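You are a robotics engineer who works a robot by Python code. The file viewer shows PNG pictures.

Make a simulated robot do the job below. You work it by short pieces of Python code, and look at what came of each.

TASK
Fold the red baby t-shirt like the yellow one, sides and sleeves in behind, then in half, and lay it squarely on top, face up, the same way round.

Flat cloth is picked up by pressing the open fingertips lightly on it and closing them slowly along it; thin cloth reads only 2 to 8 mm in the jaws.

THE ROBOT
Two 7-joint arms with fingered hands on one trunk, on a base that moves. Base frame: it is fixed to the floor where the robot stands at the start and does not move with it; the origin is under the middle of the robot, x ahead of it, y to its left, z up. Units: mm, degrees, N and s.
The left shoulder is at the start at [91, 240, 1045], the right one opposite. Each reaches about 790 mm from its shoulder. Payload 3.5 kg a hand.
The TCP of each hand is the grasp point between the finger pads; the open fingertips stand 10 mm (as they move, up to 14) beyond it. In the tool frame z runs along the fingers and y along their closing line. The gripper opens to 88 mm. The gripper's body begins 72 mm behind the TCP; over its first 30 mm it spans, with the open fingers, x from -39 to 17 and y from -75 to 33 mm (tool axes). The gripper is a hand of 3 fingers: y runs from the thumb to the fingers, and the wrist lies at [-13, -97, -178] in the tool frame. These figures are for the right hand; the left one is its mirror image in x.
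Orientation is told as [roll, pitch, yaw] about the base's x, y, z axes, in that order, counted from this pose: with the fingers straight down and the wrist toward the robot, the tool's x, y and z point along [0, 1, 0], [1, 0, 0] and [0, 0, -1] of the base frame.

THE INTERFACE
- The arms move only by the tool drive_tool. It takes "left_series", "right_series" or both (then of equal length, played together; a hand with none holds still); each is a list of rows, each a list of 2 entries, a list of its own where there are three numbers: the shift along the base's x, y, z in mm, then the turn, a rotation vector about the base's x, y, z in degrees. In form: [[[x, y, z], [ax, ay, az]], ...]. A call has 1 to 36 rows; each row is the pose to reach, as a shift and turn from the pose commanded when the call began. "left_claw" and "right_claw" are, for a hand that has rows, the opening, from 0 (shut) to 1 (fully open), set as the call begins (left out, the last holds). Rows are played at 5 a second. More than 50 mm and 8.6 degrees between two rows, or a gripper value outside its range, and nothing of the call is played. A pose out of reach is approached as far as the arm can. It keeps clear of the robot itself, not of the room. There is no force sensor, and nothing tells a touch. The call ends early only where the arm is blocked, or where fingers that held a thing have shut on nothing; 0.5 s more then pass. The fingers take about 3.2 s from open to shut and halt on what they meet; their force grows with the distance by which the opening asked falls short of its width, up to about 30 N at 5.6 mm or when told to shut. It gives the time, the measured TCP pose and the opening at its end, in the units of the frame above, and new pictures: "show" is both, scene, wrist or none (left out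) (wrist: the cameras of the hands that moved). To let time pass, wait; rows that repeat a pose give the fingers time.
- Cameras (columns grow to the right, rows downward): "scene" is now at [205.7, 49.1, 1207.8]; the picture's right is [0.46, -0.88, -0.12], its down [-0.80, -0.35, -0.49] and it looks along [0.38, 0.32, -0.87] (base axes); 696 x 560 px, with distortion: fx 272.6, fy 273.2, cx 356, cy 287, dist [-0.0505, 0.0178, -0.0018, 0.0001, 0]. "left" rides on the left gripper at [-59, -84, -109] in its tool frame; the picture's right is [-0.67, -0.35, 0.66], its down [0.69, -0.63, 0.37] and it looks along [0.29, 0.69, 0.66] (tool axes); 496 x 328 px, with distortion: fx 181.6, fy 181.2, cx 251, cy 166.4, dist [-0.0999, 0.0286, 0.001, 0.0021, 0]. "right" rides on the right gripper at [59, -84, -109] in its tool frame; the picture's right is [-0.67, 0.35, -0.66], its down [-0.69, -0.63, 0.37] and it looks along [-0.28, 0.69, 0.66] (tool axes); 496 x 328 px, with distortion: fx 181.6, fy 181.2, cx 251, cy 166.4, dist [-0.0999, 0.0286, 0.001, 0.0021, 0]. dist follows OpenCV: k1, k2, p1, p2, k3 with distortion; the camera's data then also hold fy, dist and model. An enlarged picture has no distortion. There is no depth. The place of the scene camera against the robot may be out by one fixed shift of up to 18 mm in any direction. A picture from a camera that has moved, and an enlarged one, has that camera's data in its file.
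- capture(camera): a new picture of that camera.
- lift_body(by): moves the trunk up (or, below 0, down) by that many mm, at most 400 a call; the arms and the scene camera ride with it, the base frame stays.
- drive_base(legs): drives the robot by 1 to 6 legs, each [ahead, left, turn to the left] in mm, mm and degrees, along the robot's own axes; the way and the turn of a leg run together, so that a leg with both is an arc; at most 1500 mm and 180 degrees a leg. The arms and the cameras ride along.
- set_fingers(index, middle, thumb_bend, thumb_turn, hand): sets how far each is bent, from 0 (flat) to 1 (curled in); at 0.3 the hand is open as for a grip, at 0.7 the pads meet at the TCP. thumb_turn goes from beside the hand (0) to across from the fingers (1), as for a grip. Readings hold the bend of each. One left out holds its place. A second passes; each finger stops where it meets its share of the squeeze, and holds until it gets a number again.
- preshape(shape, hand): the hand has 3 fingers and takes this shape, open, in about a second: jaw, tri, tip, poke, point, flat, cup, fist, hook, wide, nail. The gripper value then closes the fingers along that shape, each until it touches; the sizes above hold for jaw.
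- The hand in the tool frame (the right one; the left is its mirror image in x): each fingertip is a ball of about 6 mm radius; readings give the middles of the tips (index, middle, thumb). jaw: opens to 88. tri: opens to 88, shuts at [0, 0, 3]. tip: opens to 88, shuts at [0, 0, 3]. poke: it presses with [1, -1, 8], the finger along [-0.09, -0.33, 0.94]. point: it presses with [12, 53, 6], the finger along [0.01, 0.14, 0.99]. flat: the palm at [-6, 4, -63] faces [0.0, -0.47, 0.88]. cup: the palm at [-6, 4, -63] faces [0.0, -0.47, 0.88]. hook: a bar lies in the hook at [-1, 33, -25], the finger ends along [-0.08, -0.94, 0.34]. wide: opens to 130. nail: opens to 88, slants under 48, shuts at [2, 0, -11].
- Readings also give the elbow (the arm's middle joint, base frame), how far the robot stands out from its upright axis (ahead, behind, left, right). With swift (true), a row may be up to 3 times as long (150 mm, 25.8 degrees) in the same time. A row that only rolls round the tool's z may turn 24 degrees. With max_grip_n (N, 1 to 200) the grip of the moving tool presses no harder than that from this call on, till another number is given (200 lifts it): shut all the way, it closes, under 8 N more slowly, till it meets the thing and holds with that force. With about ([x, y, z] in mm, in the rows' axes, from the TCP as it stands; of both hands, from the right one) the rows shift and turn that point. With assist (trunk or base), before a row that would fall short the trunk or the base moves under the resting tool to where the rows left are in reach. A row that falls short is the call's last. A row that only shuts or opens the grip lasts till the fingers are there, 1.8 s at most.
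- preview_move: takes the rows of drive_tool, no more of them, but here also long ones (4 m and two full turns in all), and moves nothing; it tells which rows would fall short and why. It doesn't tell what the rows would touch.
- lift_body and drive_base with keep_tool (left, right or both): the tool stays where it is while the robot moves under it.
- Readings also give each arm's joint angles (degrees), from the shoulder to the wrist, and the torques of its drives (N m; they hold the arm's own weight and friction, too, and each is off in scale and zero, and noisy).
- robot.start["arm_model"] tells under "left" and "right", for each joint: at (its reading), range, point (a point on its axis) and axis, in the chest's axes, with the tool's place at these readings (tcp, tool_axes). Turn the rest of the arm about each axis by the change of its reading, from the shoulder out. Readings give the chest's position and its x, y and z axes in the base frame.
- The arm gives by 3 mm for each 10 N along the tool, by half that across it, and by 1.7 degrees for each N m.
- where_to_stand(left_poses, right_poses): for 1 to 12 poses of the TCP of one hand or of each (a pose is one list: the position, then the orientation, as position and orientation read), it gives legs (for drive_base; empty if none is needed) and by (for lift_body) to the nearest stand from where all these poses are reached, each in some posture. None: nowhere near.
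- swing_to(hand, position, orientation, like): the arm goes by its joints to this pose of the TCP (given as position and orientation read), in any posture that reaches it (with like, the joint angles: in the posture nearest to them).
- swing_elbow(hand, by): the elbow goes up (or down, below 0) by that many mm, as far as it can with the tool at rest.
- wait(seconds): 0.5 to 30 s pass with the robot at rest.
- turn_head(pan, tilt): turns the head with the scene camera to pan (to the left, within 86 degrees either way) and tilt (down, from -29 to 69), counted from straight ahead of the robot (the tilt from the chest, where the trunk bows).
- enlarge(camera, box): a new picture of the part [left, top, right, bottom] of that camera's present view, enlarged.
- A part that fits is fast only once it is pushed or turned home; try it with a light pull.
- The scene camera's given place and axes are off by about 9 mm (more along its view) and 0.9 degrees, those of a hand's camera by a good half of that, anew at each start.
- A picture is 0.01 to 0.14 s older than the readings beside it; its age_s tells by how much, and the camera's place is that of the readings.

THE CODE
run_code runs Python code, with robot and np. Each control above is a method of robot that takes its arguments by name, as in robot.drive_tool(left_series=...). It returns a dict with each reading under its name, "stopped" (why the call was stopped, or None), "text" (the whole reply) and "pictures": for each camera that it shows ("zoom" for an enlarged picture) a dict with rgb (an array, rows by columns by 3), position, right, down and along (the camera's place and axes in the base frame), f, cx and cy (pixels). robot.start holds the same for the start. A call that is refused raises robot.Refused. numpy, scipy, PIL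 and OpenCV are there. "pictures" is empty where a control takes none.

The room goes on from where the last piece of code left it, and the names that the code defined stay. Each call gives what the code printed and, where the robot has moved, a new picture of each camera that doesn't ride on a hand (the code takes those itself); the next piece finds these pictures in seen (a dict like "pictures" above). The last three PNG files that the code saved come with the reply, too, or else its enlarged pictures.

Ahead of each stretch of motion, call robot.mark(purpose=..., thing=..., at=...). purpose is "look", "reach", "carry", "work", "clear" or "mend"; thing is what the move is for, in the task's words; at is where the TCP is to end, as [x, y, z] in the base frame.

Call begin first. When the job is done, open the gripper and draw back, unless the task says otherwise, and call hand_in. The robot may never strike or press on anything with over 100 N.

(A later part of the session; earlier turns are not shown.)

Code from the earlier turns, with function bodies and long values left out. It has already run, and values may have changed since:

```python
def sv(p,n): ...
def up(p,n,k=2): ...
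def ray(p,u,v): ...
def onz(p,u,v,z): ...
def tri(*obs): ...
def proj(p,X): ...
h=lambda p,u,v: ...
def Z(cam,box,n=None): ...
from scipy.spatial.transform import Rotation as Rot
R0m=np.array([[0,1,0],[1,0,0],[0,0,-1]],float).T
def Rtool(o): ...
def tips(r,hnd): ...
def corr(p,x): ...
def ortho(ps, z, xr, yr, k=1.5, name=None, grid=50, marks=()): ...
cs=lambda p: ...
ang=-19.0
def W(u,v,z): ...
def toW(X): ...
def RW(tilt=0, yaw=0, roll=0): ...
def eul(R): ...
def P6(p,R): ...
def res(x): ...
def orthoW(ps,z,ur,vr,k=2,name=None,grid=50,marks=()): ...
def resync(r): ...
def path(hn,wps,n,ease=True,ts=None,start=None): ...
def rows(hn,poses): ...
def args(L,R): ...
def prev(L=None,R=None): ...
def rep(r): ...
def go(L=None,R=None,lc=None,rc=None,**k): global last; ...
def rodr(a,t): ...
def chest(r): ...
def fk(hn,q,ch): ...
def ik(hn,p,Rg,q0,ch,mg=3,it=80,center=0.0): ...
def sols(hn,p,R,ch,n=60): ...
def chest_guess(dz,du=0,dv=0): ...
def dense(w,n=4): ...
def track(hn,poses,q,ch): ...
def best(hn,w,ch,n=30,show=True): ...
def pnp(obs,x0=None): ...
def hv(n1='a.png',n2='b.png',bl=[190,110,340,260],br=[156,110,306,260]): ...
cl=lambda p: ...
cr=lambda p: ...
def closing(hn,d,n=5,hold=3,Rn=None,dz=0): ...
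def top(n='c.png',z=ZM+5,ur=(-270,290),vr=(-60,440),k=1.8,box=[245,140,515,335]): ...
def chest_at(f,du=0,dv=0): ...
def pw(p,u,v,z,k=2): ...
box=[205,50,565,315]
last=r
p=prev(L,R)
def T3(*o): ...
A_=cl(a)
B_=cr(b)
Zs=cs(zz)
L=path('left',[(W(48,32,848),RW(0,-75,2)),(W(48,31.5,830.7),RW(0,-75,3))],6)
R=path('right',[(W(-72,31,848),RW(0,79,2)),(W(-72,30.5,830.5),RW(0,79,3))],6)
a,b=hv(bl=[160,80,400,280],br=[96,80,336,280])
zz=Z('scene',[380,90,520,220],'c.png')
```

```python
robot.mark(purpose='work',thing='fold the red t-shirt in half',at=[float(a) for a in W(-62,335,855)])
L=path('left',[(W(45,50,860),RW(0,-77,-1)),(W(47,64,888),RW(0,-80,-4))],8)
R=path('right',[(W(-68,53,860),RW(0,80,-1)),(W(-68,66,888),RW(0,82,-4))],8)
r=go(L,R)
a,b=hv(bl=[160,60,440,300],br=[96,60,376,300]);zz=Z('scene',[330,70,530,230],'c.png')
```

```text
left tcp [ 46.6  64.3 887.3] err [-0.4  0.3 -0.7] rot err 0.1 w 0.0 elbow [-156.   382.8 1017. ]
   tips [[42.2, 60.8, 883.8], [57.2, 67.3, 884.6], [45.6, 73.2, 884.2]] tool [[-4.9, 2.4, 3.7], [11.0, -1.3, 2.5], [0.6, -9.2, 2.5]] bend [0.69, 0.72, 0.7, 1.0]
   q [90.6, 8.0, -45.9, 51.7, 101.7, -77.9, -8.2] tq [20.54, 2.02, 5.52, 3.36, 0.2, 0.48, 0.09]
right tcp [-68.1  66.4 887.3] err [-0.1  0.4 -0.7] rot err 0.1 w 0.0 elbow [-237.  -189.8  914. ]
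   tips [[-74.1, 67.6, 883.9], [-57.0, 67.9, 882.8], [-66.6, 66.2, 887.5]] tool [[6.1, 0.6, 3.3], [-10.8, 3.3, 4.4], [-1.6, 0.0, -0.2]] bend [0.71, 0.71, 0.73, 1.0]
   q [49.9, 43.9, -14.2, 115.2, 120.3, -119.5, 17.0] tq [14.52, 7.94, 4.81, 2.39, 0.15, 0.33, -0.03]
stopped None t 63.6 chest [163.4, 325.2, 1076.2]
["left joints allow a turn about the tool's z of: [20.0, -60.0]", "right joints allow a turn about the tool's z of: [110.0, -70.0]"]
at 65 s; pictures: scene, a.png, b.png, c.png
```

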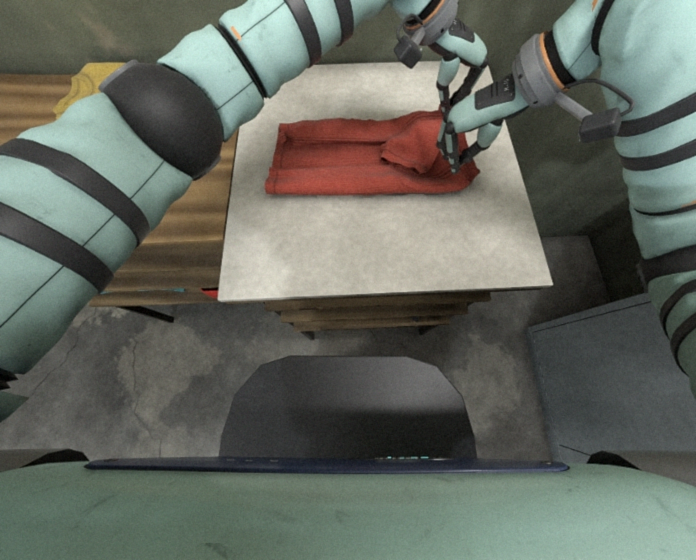

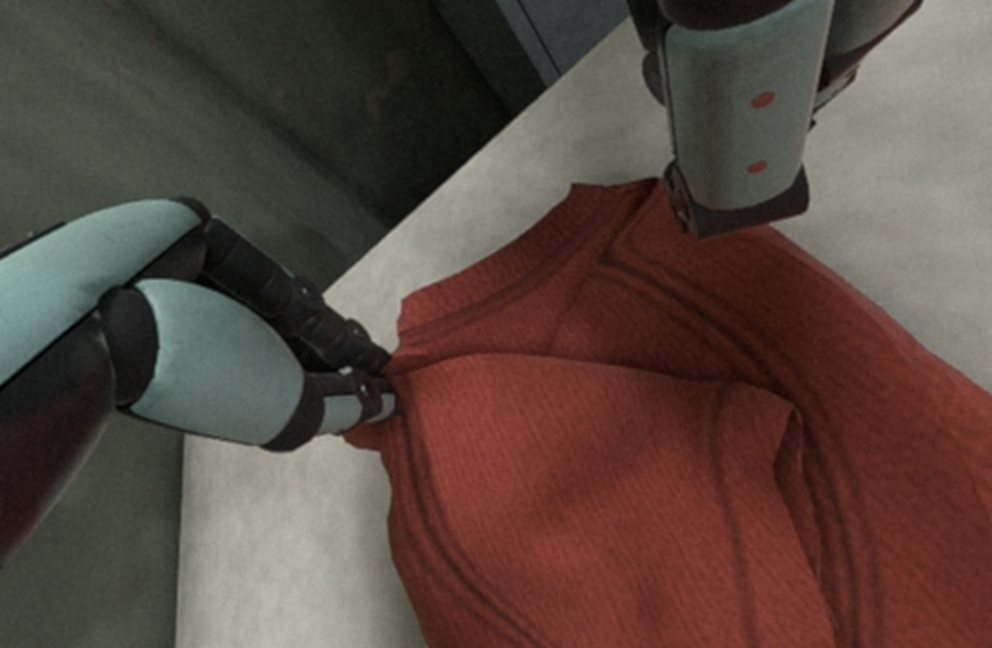

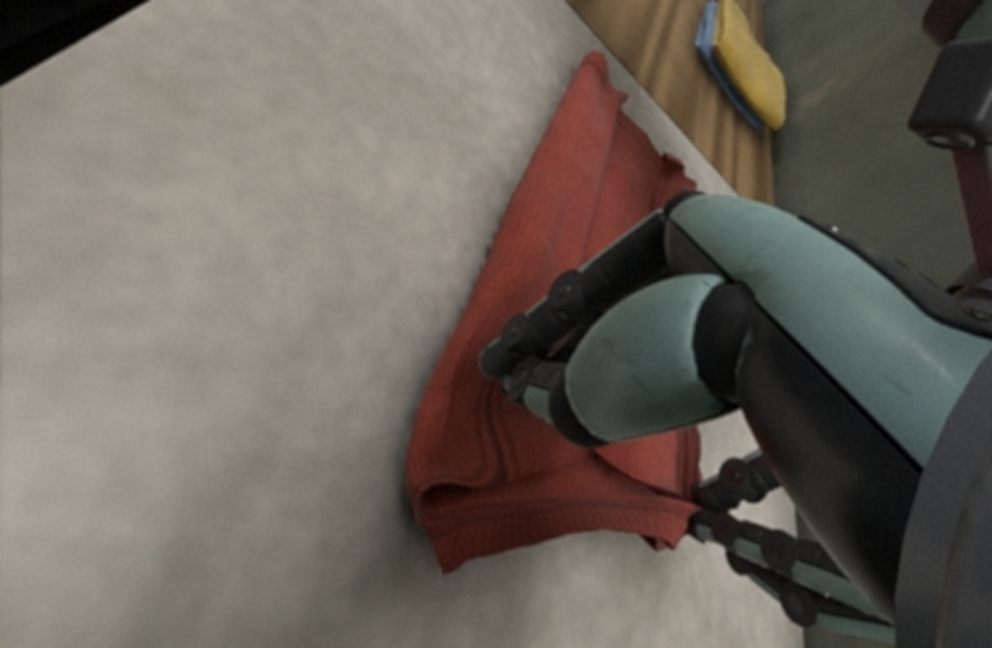

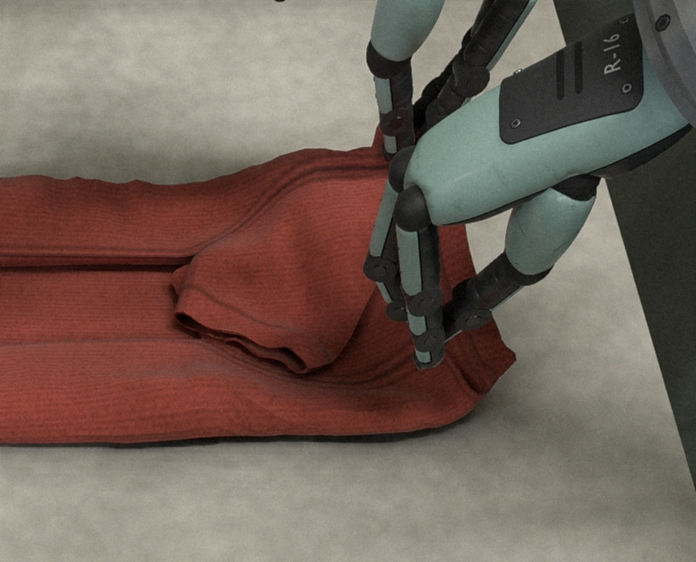

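```python
A_=cl(a);B_=cr(b);Zs=cs(zz)
print('collar near',T3(h(A_,572,183),h(B_,446,573),(Zs,516,357)))
print('collar far',T3(h(A_,402,300),h(B_,660,549)))
print('seam corner',T3(h(A_,602,262),h(B_,493,478)))
print('near corner',T3(h(A_,662,178),h(B_,420,500),(Zs,478,398)))
print('cuff tip',T3(h(A_,795,403),(Zs,312,371)))
a2=Z('left',[290,70,420,180],'a.png');b2=Z('right',[190,210,320,310],'b.png')
zz2=top(z=826,ur=(-150,150),vr=(-30,400),k=2.4,box=box)
```

```text
collar near (array([-39.8,  12.2, 845.6]), [1.9, 2.2, 0.4])
collar far (array([ 25.5,  44.6, 881.7]), [3.3, 3.3])
seam corner (array([-31.7,  47.3, 841.1]), [3.1, 3.1])
near corner (array([-60.3,  30. , 841.7]), [0.3, 0.2, 0.4])
cuff tip (array([-43.2, 106.8, 837.3]), [0.1, 0.1])
at 68 s; pictures: a.png, b.png, c.png
```

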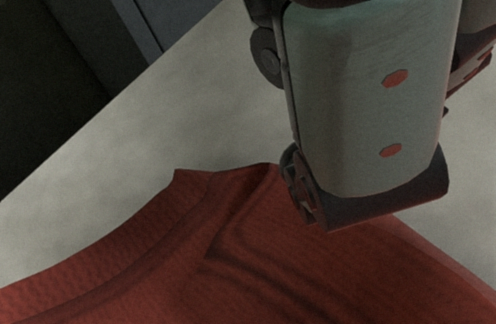

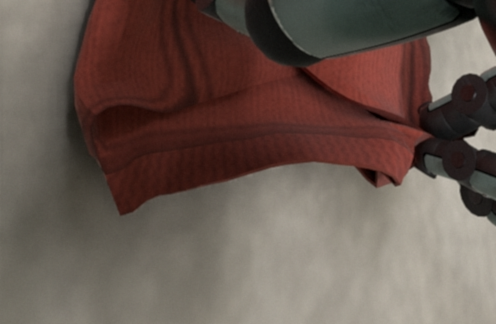

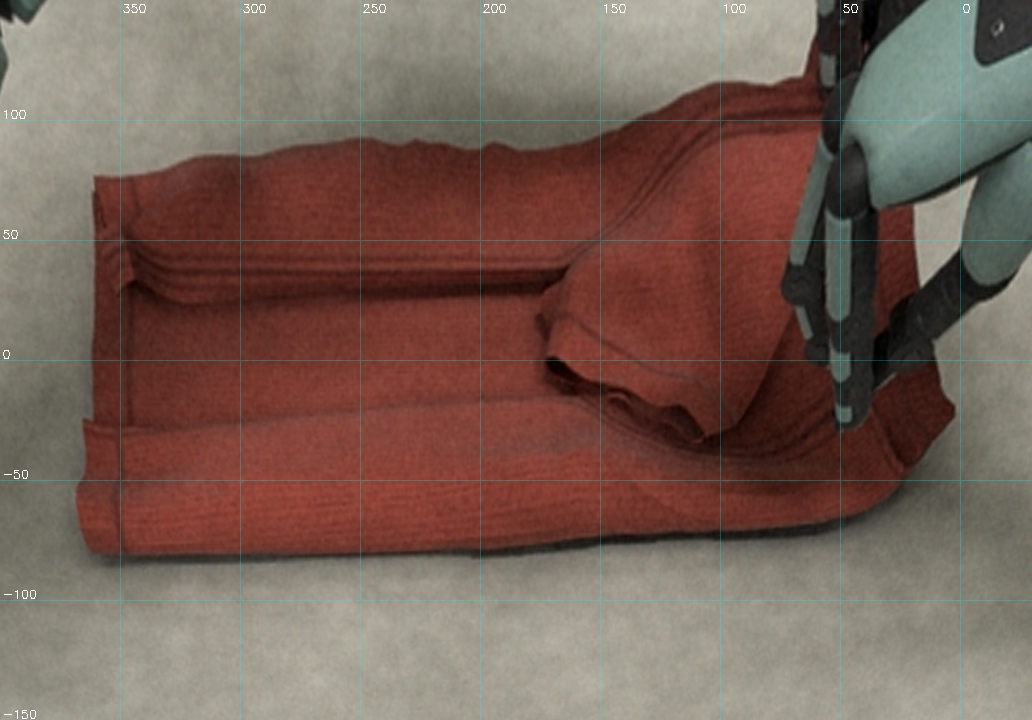

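```python
def RT(yaw,tilt): return (Rot.from_euler('z',ang+yaw,degrees=True)*Rot.from_euler('y',-tilt,degrees=True)).as_matrix()@R0m
robot.mark(purpose='mend',thing='near shoulder of the red t-shirt, missed pinch',at=[float(a) for a in W(-51,51,847)])
R=path('right',[(W(-63,26,884),RT(75,20)),(W(-60,21,858),RT(72,32)),(W(-58,29,848.5),RT(72,33)),(W(-51,51,847.8),RT(72,33))],17,ts=[.4,.64,.78,1],ease=False)
p=prev(None,R)
if 'every row is in reach' in p['text']:
    r=go(None,R,rc=.57)
    a,b=hv(bl=[260,70,440,200],br=[146,110,326,290]);zz=Z('scene',[400,110,530,220],'c.png')
```

```text
every row is in reach
right fingertips at the last pose, as now bent (base frame): [[528.0, 39.0, 845.0], [543.0, 30.0, 845.0], [533.0, 31.0, 846.0]]
left tcp [ 46.5  64.4 887.1] err [-0.5  0.4 -0.9] rot err 0.1 w 0.0 elbow [-156.6  381.5 1018. ]
   tips [[42.0, 61.0, 883.6], [57.1, 67.4, 884.4], [45.4, 73.4, 884.0]] tool [[-4.9, 2.4, 3.7], [11.0, -1.3, 2.5], [0.6, -9.2, 2.5]] bend [0.69, 0.72, 0.7, 1.0]
   q [90.6, 7.9, -45.9, 51.3, 101.7, -77.8, -8.6] tq [20.92, 1.4, 5.59, 3.6, 0.22, 0.49, 0.09]
right tcp [-51.2  50.9 846.6] err [-0.2 -0.1 -1.2] rot err 0.4 w 49.8 elbow [-343.6 -122.9  800. ]
   tips [[-47.3, 78.7, 861.7], [-33.6, 74.1, 860.2], [-59.3, 28.0, 827.3]] tool [[4.8, 31.4, 2.2], [-9.6, 30.4, 3.4], [0.7, -30.9, 3.1]] bend [0.47, 0.47, 0.47, 1.0]
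   q [26.0, 20.1, 14.2, 111.1, 114.3, -104.4, -16.5] tq [8.81, 7.29, 1.82, 3.5, 0.21, 0.31, -0.15]
stopped None t 72.3 chest [162.5, 325.5, 1077.0]
["right joints allow a turn about the tool's z of: [110.0, -220.0]"]
at 73 s; pictures: scene, a.png, b.png, c.png
```

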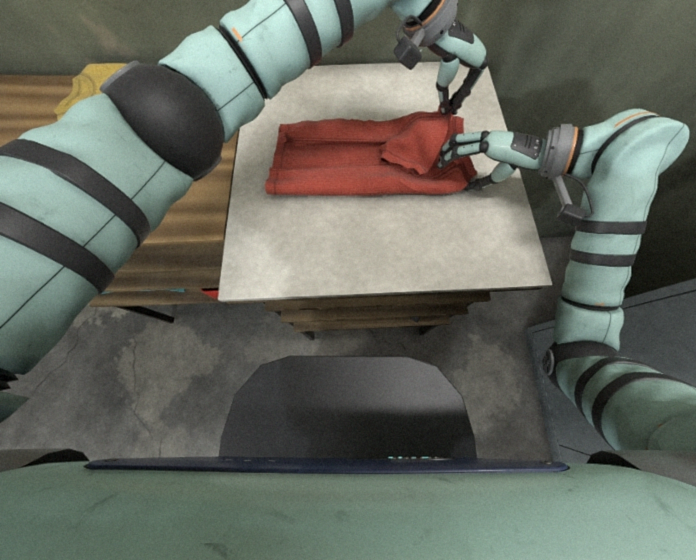

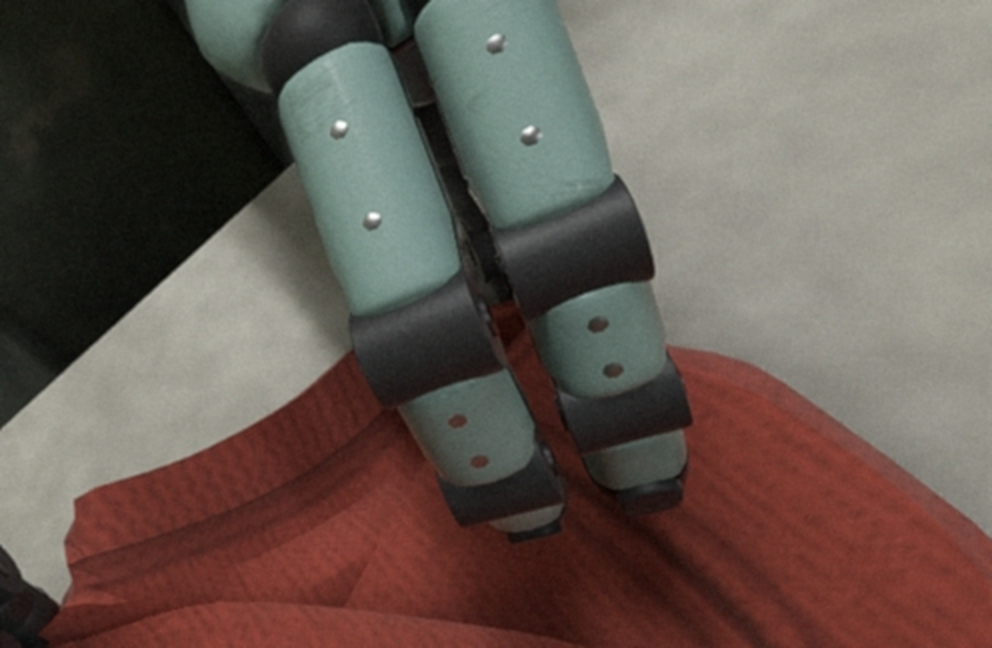

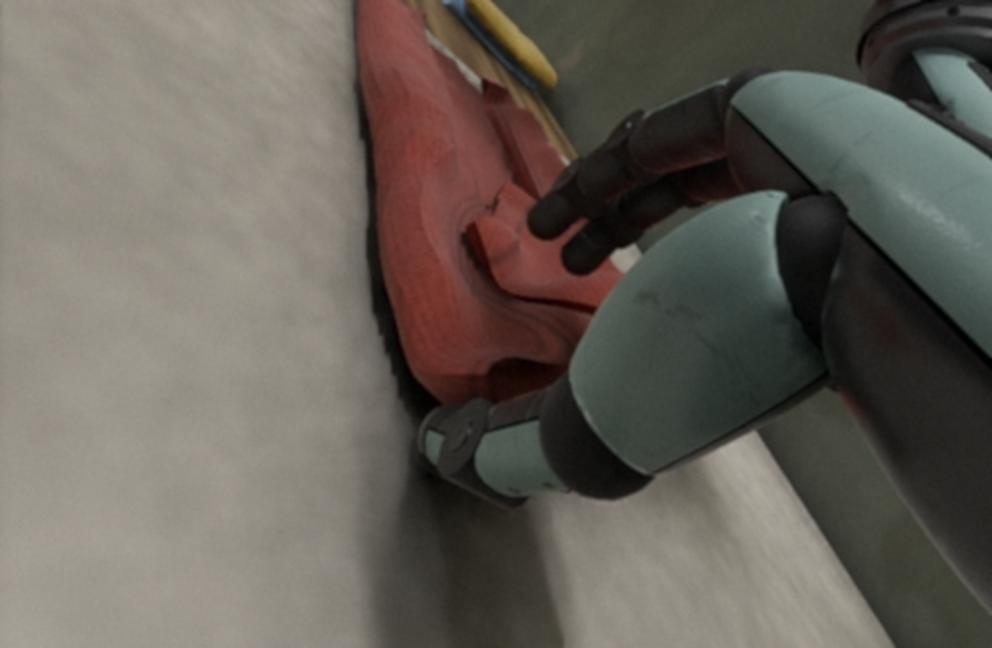

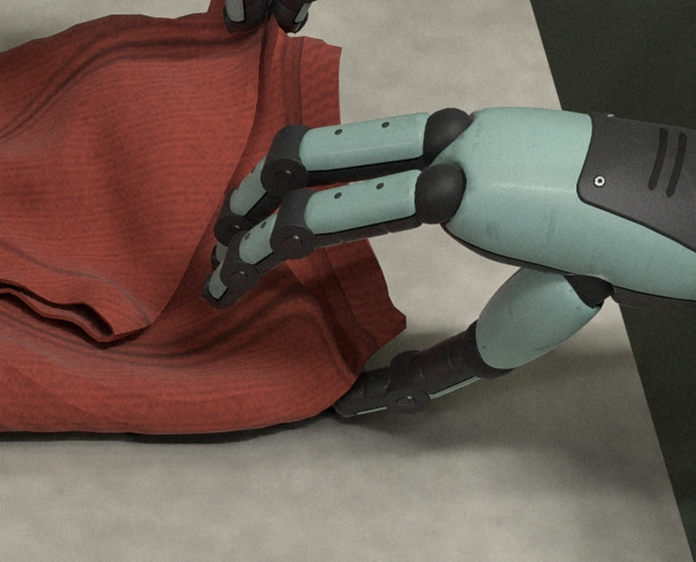

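```python
rep(last)
b2=Z('right',[200,185,290,255],'a.png');zz=Z('scene',[445,160,505,205],'b.png')
Lc=robot.capture(camera='left')['pictures']['left'];up(Lc,'c.png')
print(proj(cs(zz),tips(last,'right')),proj(cr(b2),tips(last,'right')))
```

```text
left tcp [ 46.5  64.4 887.1] err [-0.5  0.4 -0.9] rot err 0.1 w 0.0 elbow [-156.6  381.5 1018. ]
   tips [[42.0, 61.0, 883.6], [57.1, 67.4, 884.4], [45.4, 73.4, 884.0]] tool [[-4.9, 2.4, 3.7], [11.0, -1.3, 2.5], [0.6, -9.2, 2.5]] bend [0.69, 0.72, 0.7, 1.0]
   q [90.6, 7.9, -45.9, 51.3, 101.7, -77.8, -8.6] tq [20.92, 1.4, 5.59, 3.6, 0.22, 0.49, 0.09]
right tcp [-51.2  50.9 846.6] err [-0.2 -0.1 -1.2] rot err 0.4 w 49.8 elbow [-343.6 -122.9  800. ]
   tips [[-47.3, 78.7, 861.7], [-33.6, 74.1, 860.2], [-59.3, 28.0, 827.3]] tool [[4.8, 31.4, 2.2], [-9.6, 30.4, 3.4], [0.7, -30.9, 3.1]] bend [0.47, 0.47, 0.47, 1.0]
   q [26.0, 20.1, 14.2, 111.1, 114.3, -104.4, -16.5] tq [8.81, 7.29, 1.82, 3.5, 0.21, 0.31, -0.15]
stopped None t 72.3 chest [162.5, 325.5, 1077.0]
[[-24.5 106.5]
 [ -1.5  36.9]
 [254.8 351.6]] [[267.4 -49.9]
 [308.2   1.3]
 [137.1 238.7]]
at 73 s; pictures: a.png, b.png, c.png
```

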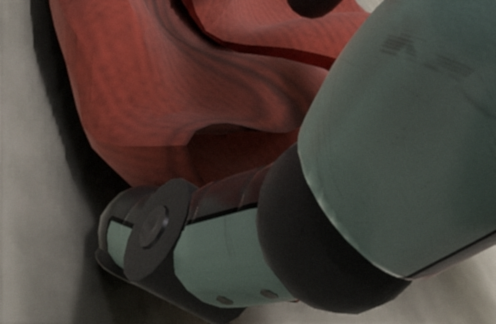

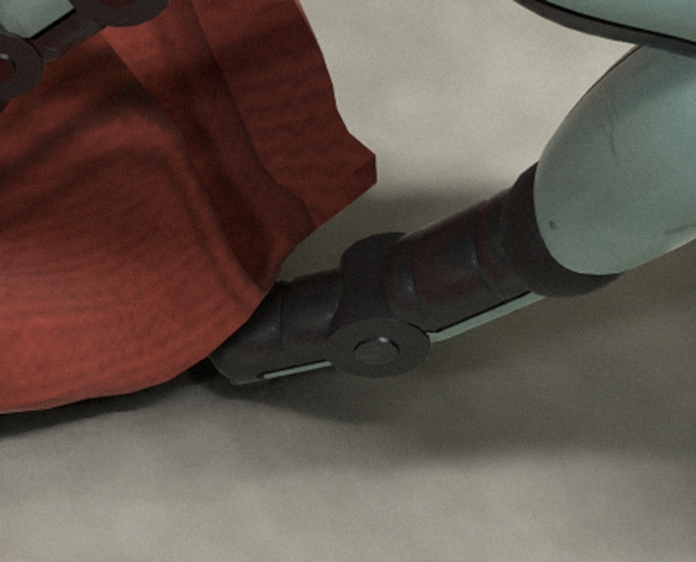

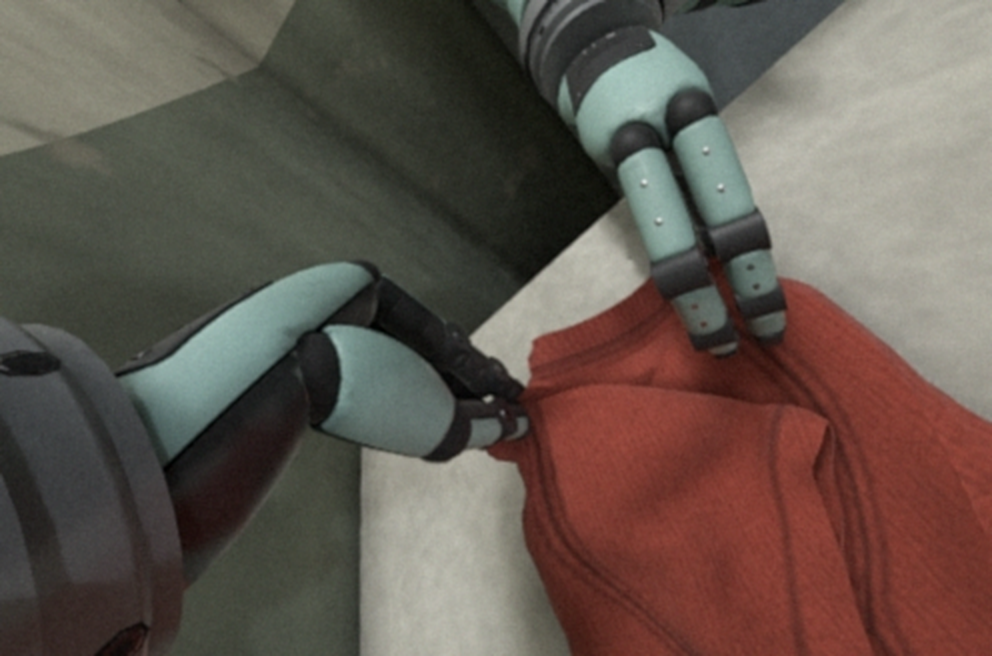

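```python
robot.mark(purpose='mend',thing='near shoulder of the red t-shirt, missed pinch',at=[float(a) for a in W(-48,53,843)])
r=robot.swing_elbow(hand='right',by=120);last=r;rep(r)
R=path('right',[(W(-47,56,842.5),RT(72,33)),(W(-48,52,843),RT(72,33))],11,ts=[.36,1],ease=False)
r=go(None,R,rc=0,max_grip_n=15)
a,b=hv(bl=[240,70,440,220],br=[166,130,306,270]);zz=Z('scene',[410,120,520,210],'c.png')
```

```text
left tcp [ 46.5  64.5 887.1] err [-0.5  0.5 -0.9] rot err 0.1 w 0.0 elbow [-156.   382.8 1017. ]
   tips [[42.1, 61.0, 883.6], [57.2, 67.5, 884.4], [45.5, 73.4, 884.0]] tool [[-4.9, 2.4, 3.7], [11.0, -1.3, 2.5], [0.6, -9.2, 2.5]] bend [0.69, 0.72, 0.7, 1.0]
   q [90.6, 8.0, -45.9, 51.5, 101.8, -77.9, -8.4] tq [20.98, 2.16, 5.68, 3.61, 0.22, 0.48, 0.08]
right tcp [-51.1  51.5 847.1] err [-0.1  0.5 -0.7] rot err 0.3 w 49.8 elbow [-342.2 -268.3  914. ]
   tips [[-47.2, 79.1, 862.4], [-33.6, 74.5, 860.8], [-59.3, 28.6, 827.7]] tool [[4.8, 31.4, 2.2], [-9.6, 30.4, 3.4], [0.7, -30.9, 3.1]] bend [0.47, 0.47, 0.48, 1.0]
   q [26.5, 58.7, -15.7, 111.2, 125.0, -53.6, -39.6] tq [8.51, 11.44, 5.47, 2.42, 0.17, 0.11, -0.18]
stopped None t 74.0 chest [162.7, 325.2, 1076.4]
left tcp [ 46.6  64.3 887.1] err [-0.4  0.3 -0.9] rot err 0.1 w 0.0 elbow [-156.   382.8 1017. ]
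   tips [[42.2, 60.8, 883.6], [57.2, 67.3, 884.4], [45.6, 73.2, 884.0]] tool [[-4.9, 2.4, 3.7], [11.0, -1.3, 2.5], [0.6, -9.2, 2.5]] bend [0.69, 0.72, 0.7, 1.0]
   q [90.6, 8.0, -45.9, 51.6, 101.8, -77.9, -8.4] tq [20.81, 1.98, 5.75, 3.52, 0.24, 0.5, 0.07]
right tcp [-48.5  52.9 841.5] err [-0.5  0.9 -1.5] rot err 0.2 w 0.0 elbow [-340.3 -264.5  910. ]
   tips [[-52.2, 58.3, 840.2], [-38.8, 52.4, 838.4], [-50.7, 47.0, 832.0]] tool [[5.2, 2.6, 3.3], [-9.4, 0.4, 3.9], [0.3, -10.5, 4.5]] bend [0.69, 0.71, 0.7, 1.0]
   q [26.7, 57.6, -16.1, 110.2, 124.7, -53.9, -40.3] tq [10.5, 11.92, 5.88, 2.65, 0.32, 0.34, -0.08]
stopped None t 76.7 chest [162.9, 324.9, 1076.4]
["right joints allow a turn about the tool's z of: [20.0, -220.0]"]
at 77 s; pictures: scene, a.png, b.png, c.png
```

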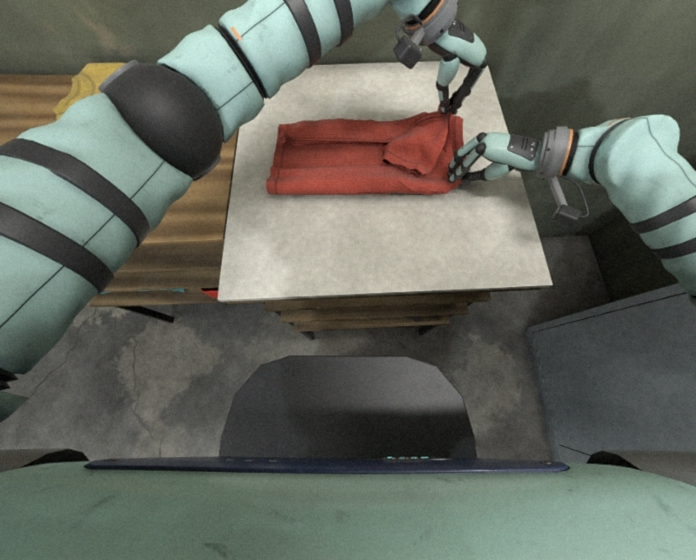

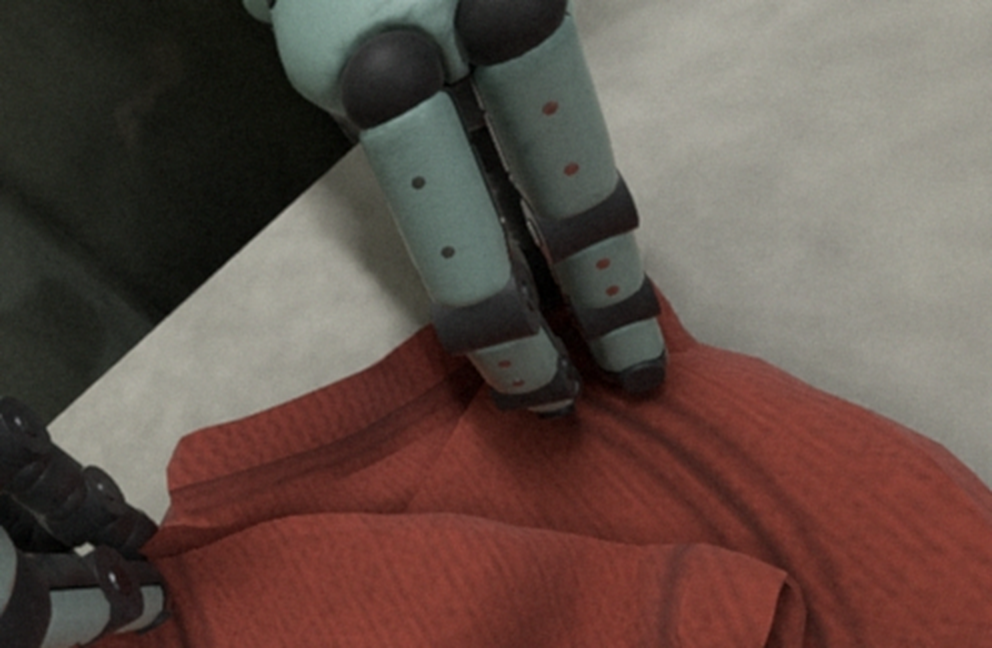

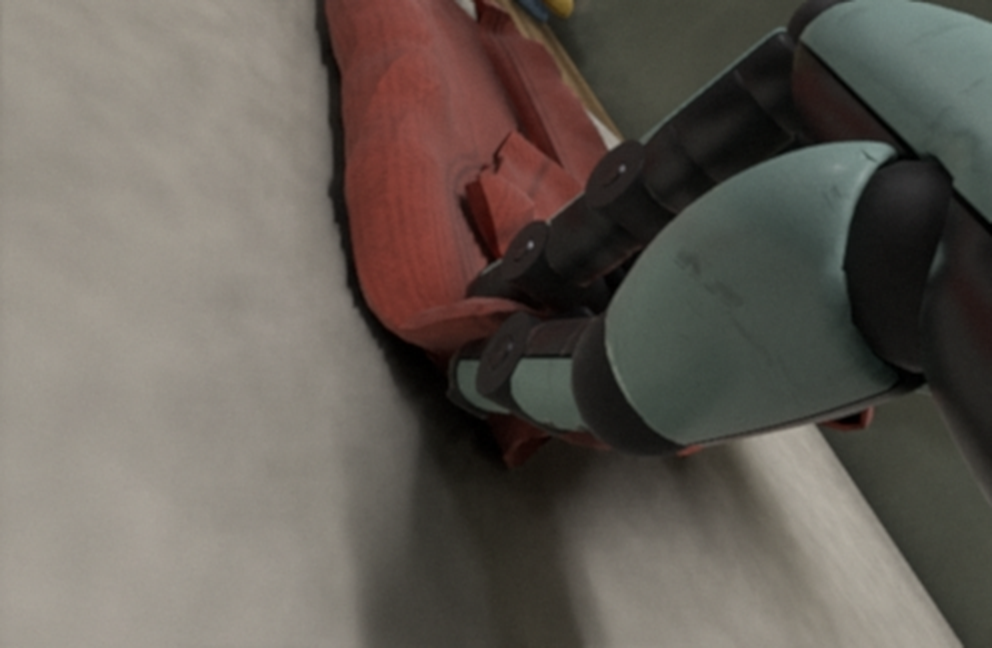

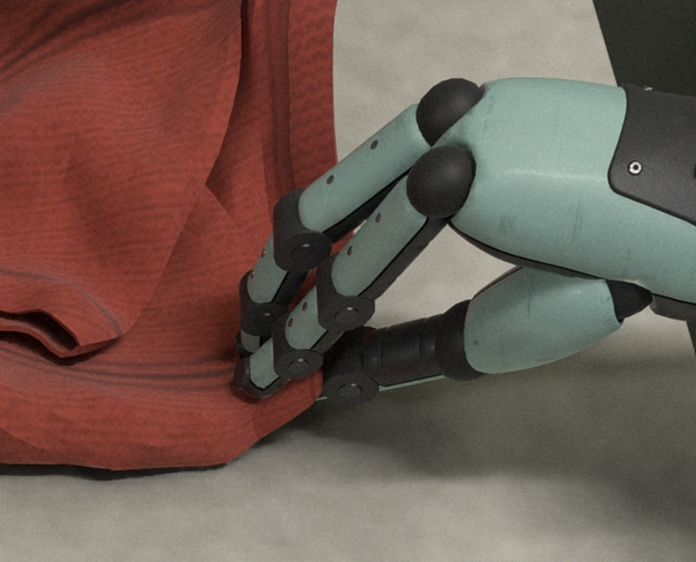

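```python
robot.mark(purpose='work',thing='fold the red t-shirt in half',at=[float(a) for a in W(-62,332,858)])
L=path('left',[(W(47,70,893),RW(0,-81,-5)),(W(47,115,935),RW(0,-84,-11)),(W(48,192,958),RW(0,-87,-19))],18,ts=[.3,.62,1])
R=path('right',[(W(-60,68,886),RW(0,77,18)),(W(-62,115,935),RW(0,82,3)),(W(-62,192,958),RW(0,86,-14))],18,ts=[.3,.62,1])
p=prev(L,R)
if 'every row is in reach' in p['text']:
    r=go(L,R)
    Lc=robot.capture(camera='left')['pictures']['left'];up(Lc,'a.png');Rc=robot.capture(camera='right')['pictures']['right'];up(Rc,'b.png');zz=Z('scene',[240,30,480,230],'c.png')
```

```text
every row is in reach
left fingertips at the last pose, as now bent (base frame): [[666.0, 131.0, 954.0], [682.0, 130.0, 954.0], [674.0, 141.0, 951.0]]
right fingertips at the last pose, as now bent (base frame): [[561.0, 172.0, 954.0], [573.0, 167.0, 952.0], [563.0, 159.0, 955.0]]
left tcp [ 48.  192.1 956.6] err [-0.   0.1 -1.4] rot err 0.4 w 0.0 elbow [-161.6  503.5  992. ]
   tips [[43.2, 188.4, 954.0], [58.9, 193.1, 953.6], [46.5, 200.0, 949.7]] tool [[-4.9, 2.4, 3.7], [11.0, -1.3, 2.5], [-0.9, -9.8, 4.0]] bend [0.69, 0.72, 0.7, 1.0]
   q [79.1, 27.7, -32.0, 72.4, 120.3, -86.7, -15.8] tq [20.3, 2.72, 6.27, 3.77, 0.34, 0.55, 0.08]
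right tcp [-62.  193.2 956.6] err [ 0.   1.2 -1.4] rot err 0.1 w 0.0 elbow [-145.9 -125.7 1093. ]
   tips [[-69.0, 193.2, 953.2], [-54.5, 192.7, 951.5], [-62.8, 182.4, 956.2]] tool [[7.1, 0.4, 3.3], [-7.4, 1.3, 5.1], [0.1, -10.4, 3.0]] bend [0.71, 0.71, 0.7, 1.0]
   q [94.5, 47.1, -58.1, 103.3, 124.0, -95.0, 20.8] tq [17.27, 5.52, 7.0, 0.79, 0.06, 0.28, -0.06]
stopped None t 81.9 chest [164.0, 326.1, 1076.4]
["left joints allow a turn about the tool's z of: [50.0, -70.0]", "right joints allow a turn about the tool's z of: [140.0, -50.0]"]
at 82 s; pictures: scene, a.png, b.png, c.png
```

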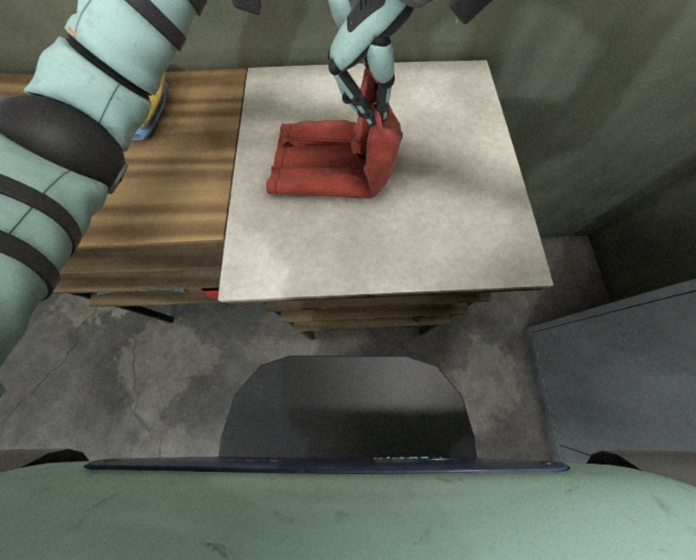

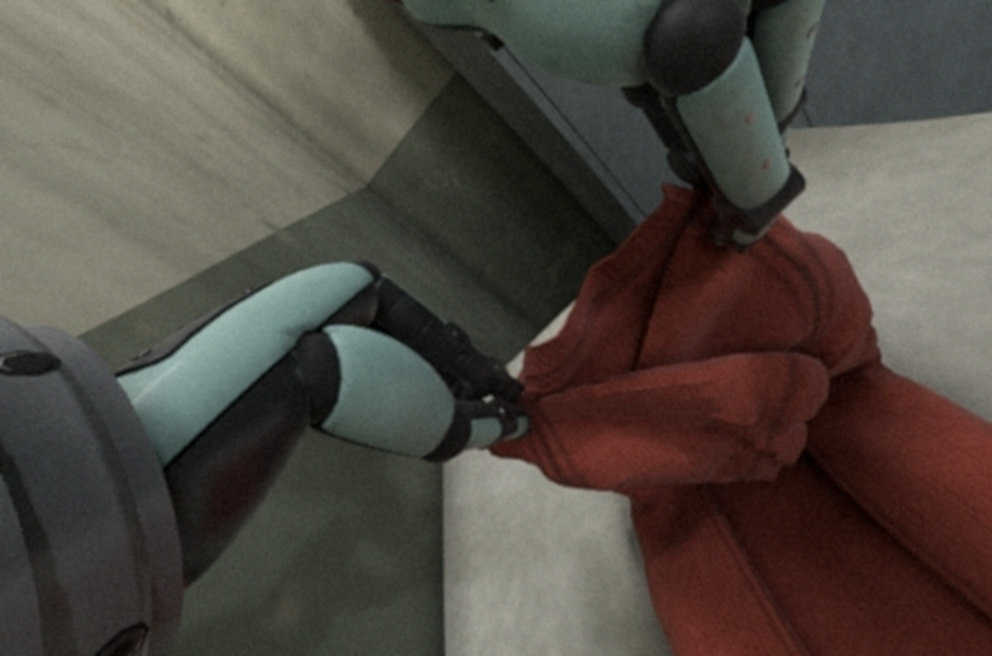

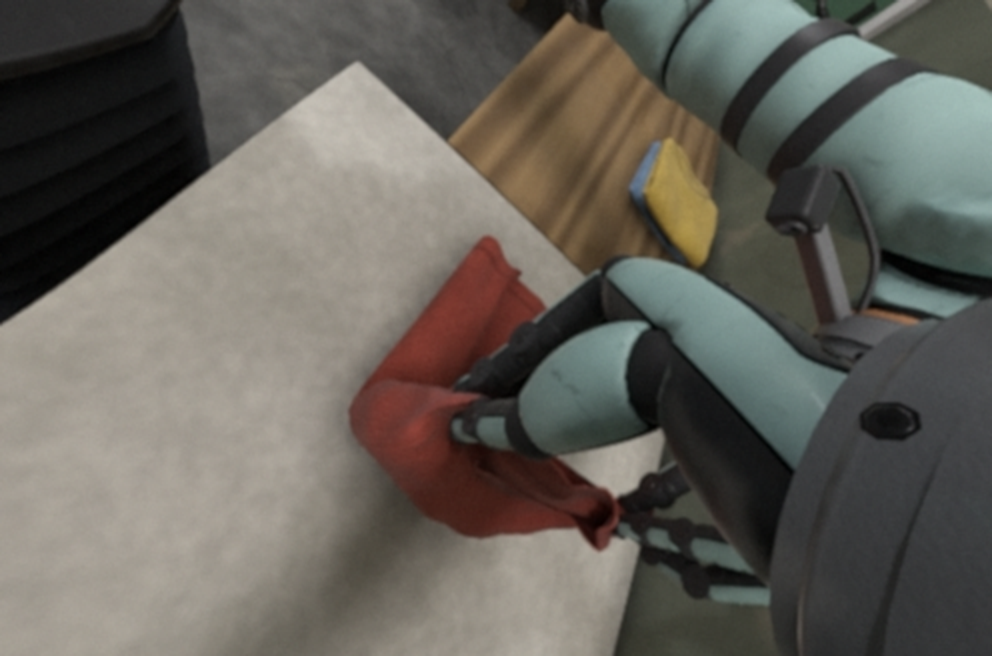

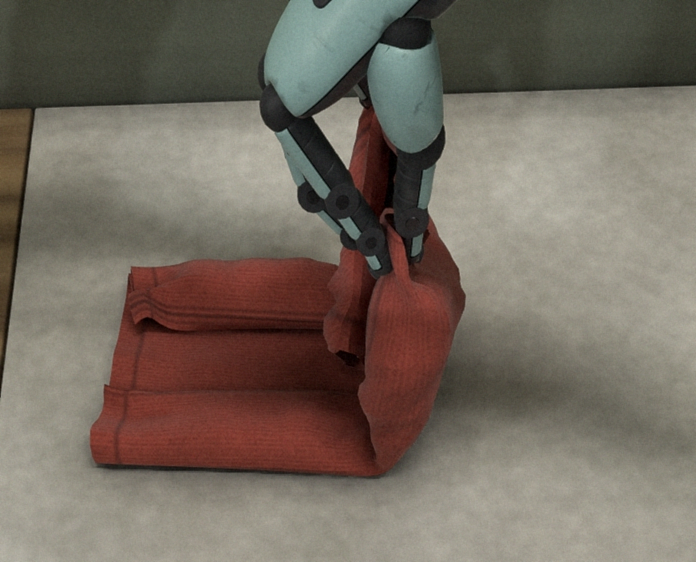

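```python
L=path('left',[(W(49,255,942),RW(0,-88,-27)),(W(50,302,902),RW(0,-88,-34)),(W(50,322,866),RW(0,-88,-39))],14,ts=[.36,.72,1])
R=path('right',[(W(-62,255,942),RW(0,88,-26)),(W(-62,302,902),RW(0,88,-37)),(W(-62,322,866),RW(0,88,-45))],14,ts=[.36,.72,1])
p=prev(L,R)
if 'every row is in reach' in p['text']:
    r=go(L,R)
    Lc=robot.capture(camera='left')['pictures']['left'];up(Lc,'a.png');Rc=robot.capture(camera='right')['pictures']['right'];up(Rc,'b.png');zz=Z('scene',[235,80,405,220],'c.png')
```

```text
every row is in reach
left fingertips at the last pose, as now bent (base frame): [[710.0, 252.0, 864.0], [726.0, 251.0, 862.0], [716.0, 261.0, 857.0]]
right fingertips at the last pose, as now bent (base frame): [[603.0, 293.0, 862.0], [616.0, 287.0, 861.0], [607.0, 283.0, 869.0]]
left tcp [ 50.3 322.2 865.2] err [ 0.3  0.2 -0.8] rot err 0.2 w 0.0 elbow [-224.5  560.1  907. ]
   tips [[45.5, 317.9, 863.9], [61.3, 322.0, 862.2], [49.9, 327.5, 858.2]] tool [[-4.9, 2.4, 3.7], [11.0, -1.3, 2.5], [-0.1, -8.5, 2.2]] bend [0.69, 0.72, 0.7, 1.0]
   q [57.2, 31.6, -15.4, 65.6, 139.2, -94.0, -44.4] tq [18.32, 3.42, 4.29, 4.95, 0.63, 0.52, 0.06]
right tcp [-61.4 322.7 864.9] err [ 0.6  0.7 -1.1] rot err 0.2 w 0.0 elbow [-157.4  110.5 1088. ]
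   tips [[-68.5, 320.8, 862.1], [-54.0, 319.8, 860.5], [-61.9, 313.2, 870.1]] tool [[7.1, 0.4, 3.3], [-7.4, 1.3, 5.1], [0.1, -10.4, 3.0]] bend [0.71, 0.71, 0.7, 1.0]
   q [108.6, 3.5, -79.7, 55.1, 127.7, -112.1, 23.6] tq [17.95, 7.57, 5.36, 0.48, 0.01, 0.03, -0.11]
stopped None t 85.9 chest [164.3, 327.8, 1076.4]
["left joints allow a turn about the tool's z of: [50.0, -70.0]", "right joints allow a turn about the tool's z of: [50.0, -20.0]"]
at 87 s; pictures: scene, a.png, b.png, c.png
```

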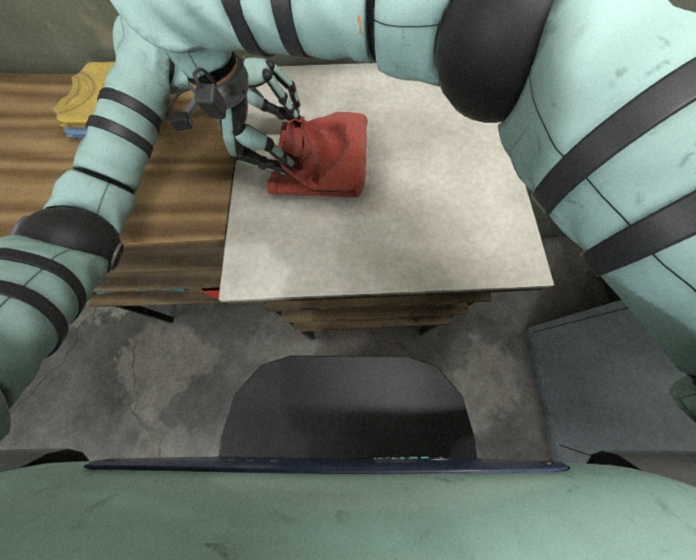

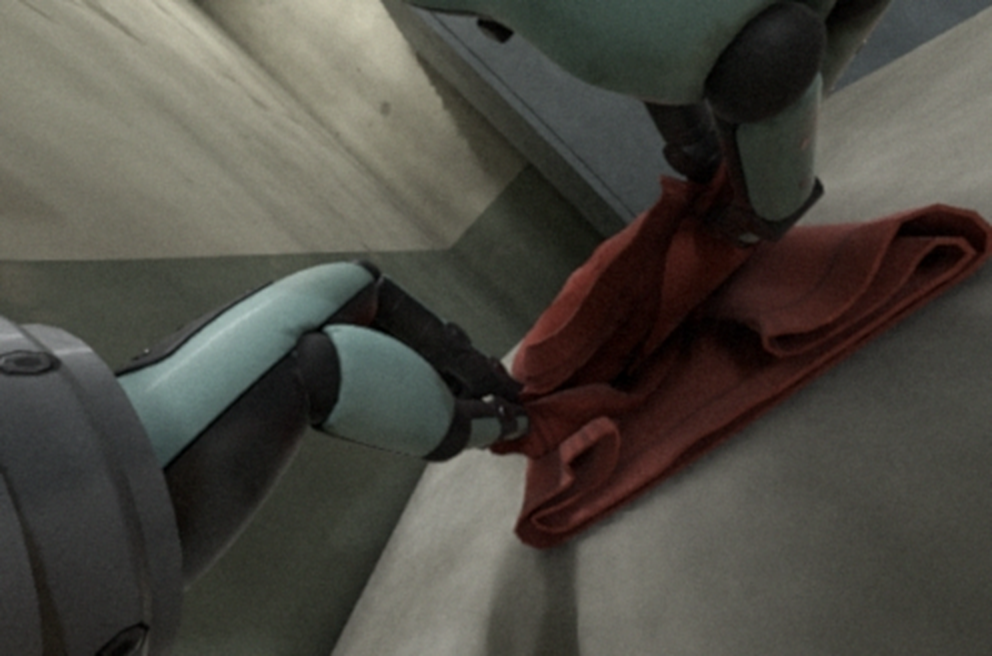

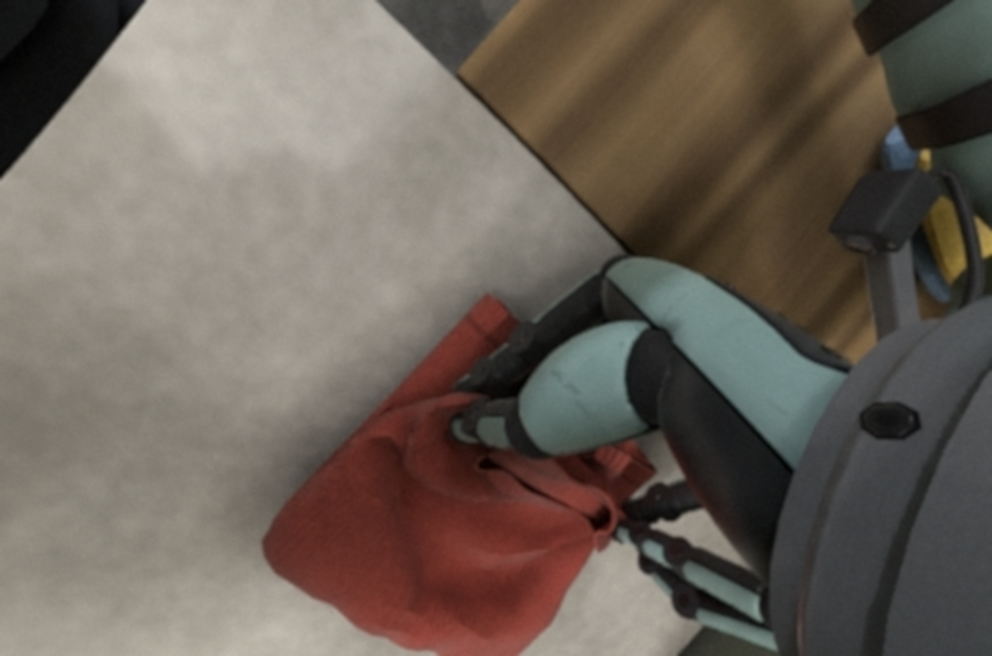

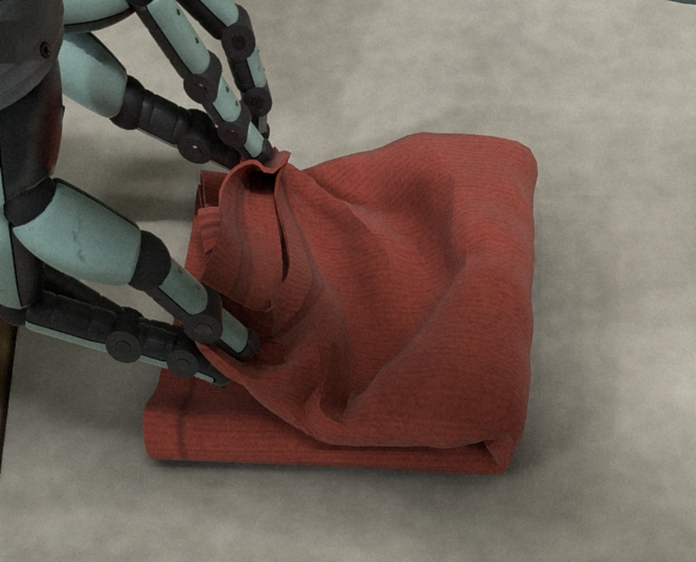

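```python
Zs=cs(zz);A_=cl(Lc);B_=cr(Rc)
print('hem near',T3((Zs,148,405),h(B_,488,293),h(A_,940,205)))
print('hem far',T3((Zs,202,171),h(B_,653,470),h(A_,517,530)))
print('fold near',T3((Zs,513,460),h(B_,263,545)))
print('collar far',T3((Zs,288,152),h(B_,600,549)))
print('collar near',T3((Zs,270,301),h(B_,478,465),h(A_,663,177)))
orthoW([Zs],832,(-130,150),(130,410),3,'a.png',grid=25)
b2=Z('right',[110,130,340,328],'b.png');a2=Z('left',[230,70,496,290],'c.png')
```

```text
hem near (array([-78.1, 356.5, 844.1]), [7.9, 8.4, 3.5])
hem far (array([ 67.6, 353.2, 834.3]), [2.0, 3.5, 1.6])
fold near (array([-85.7, 205.2, 844.3]), [3.8, 3.8])
collar far (array([ 38.8, 305.1, 868.7]), [2.1, 2.1])
collar near (array([-51.7, 303.9, 883. ]), [3.2, 4.0, 1.9])
at 90 s; pictures: a.png, b.png, c.png
```

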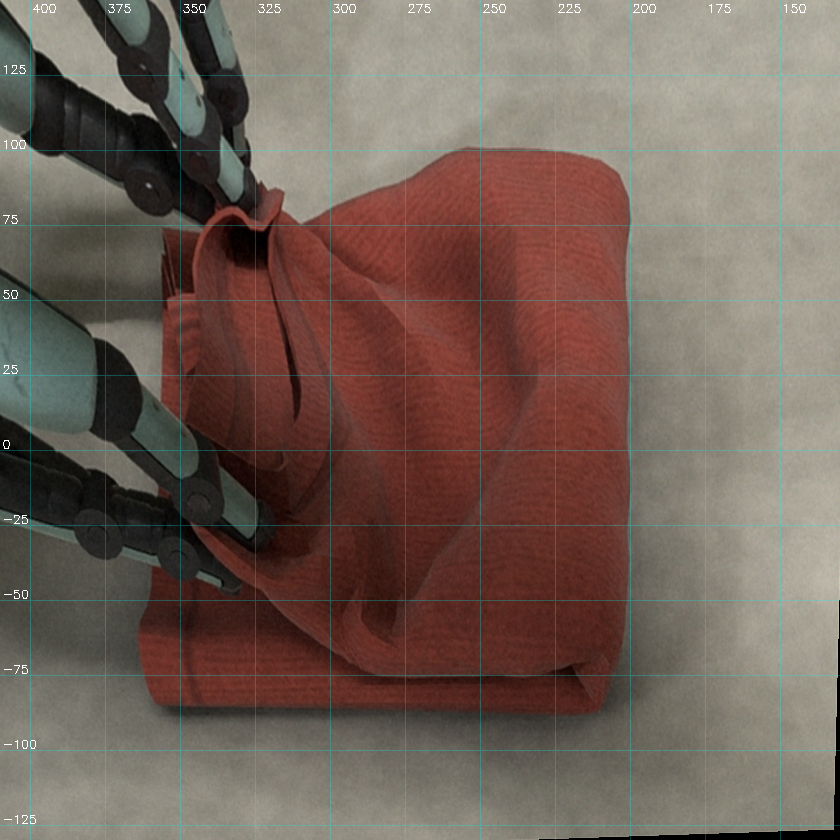

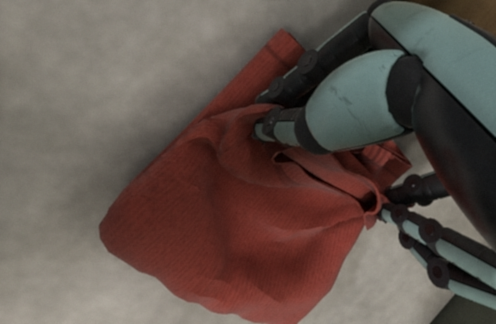

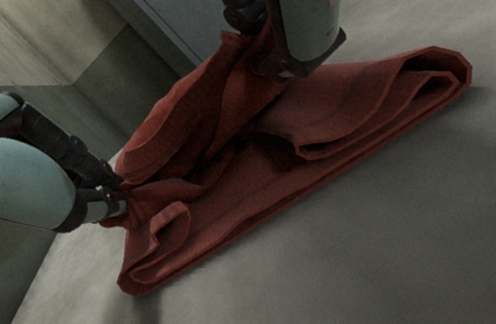

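```python
L=path('left',[(W(52,332,856),RW(0,-88,-39))],4)
R=path('right',[(W(-66,332,856),RW(0,88,-46))],4)
p=prev(L,R)
if 'every row is in reach' in p['text']:
    r=go(L,R)
    zz=Z('scene',[235,80,405,220],'c.png');a2=Z('left',[230,70,496,290],'a.png');b2=Z('right',[110,130,340,328],'b.png')
```

```text
every row is in reach
left fingertips at the last pose, as now bent (base frame): [[715.0, 261.0, 854.0], [731.0, 260.0, 852.0], [721.0, 269.0, 848.0]]
right fingertips at the last pose, as now bent (base frame): [[602.0, 304.0, 852.0], [615.0, 298.0, 851.0], [606.0, 294.0, 859.0]]
left tcp [ 51.7 332.  855.4] err [-0.3  0.  -0.6] rot err 0.2 w 0.0 elbow [-224.8  561.1  906. ]
   tips [[46.9, 327.7, 854.1], [62.7, 331.7, 852.4], [51.3, 337.3, 848.4]] tool [[-4.9, 2.4, 3.7], [11.0, -1.3, 2.5], [-0.1, -8.5, 2.2]] bend [0.69, 0.72, 0.7, 1.0]
   q [56.9, 31.7, -14.9, 63.3, 140.2, -95.6, -46.0] tq [17.64, 3.96, 4.55, 5.12, 0.53, 0.5, 0.1]
right tcp [-65.8 332.4 854.8] err [ 0.2  0.4 -1.2] rot err 0.4 w 0.0 elbow [-165.8  125.6 1081. ]
   tips [[-72.9, 330.5, 852.1], [-58.4, 329.4, 850.5], [-66.3, 323.0, 860.2]] tool [[7.1, 0.4, 3.3], [-7.4, 1.3, 5.1], [0.1, -10.4, 3.0]] bend [0.71, 0.71, 0.7, 1.0]
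   q [108.4, -0.1, -80.3, 50.7, 127.4, -112.5, 22.8] tq [17.75, 7.74, 4.9, 0.89, 0.0, 0.09, -0.09]
stopped None t 95.1 chest [164.4, 328.1, 1076.4]
["left joints allow a turn about the tool's z of: [50.0, -60.0]", "right joints allow a turn about the tool's z of: [40.0, -10.0]"]
at 96 s; pictures: scene, c.png, a.png, b.png
```

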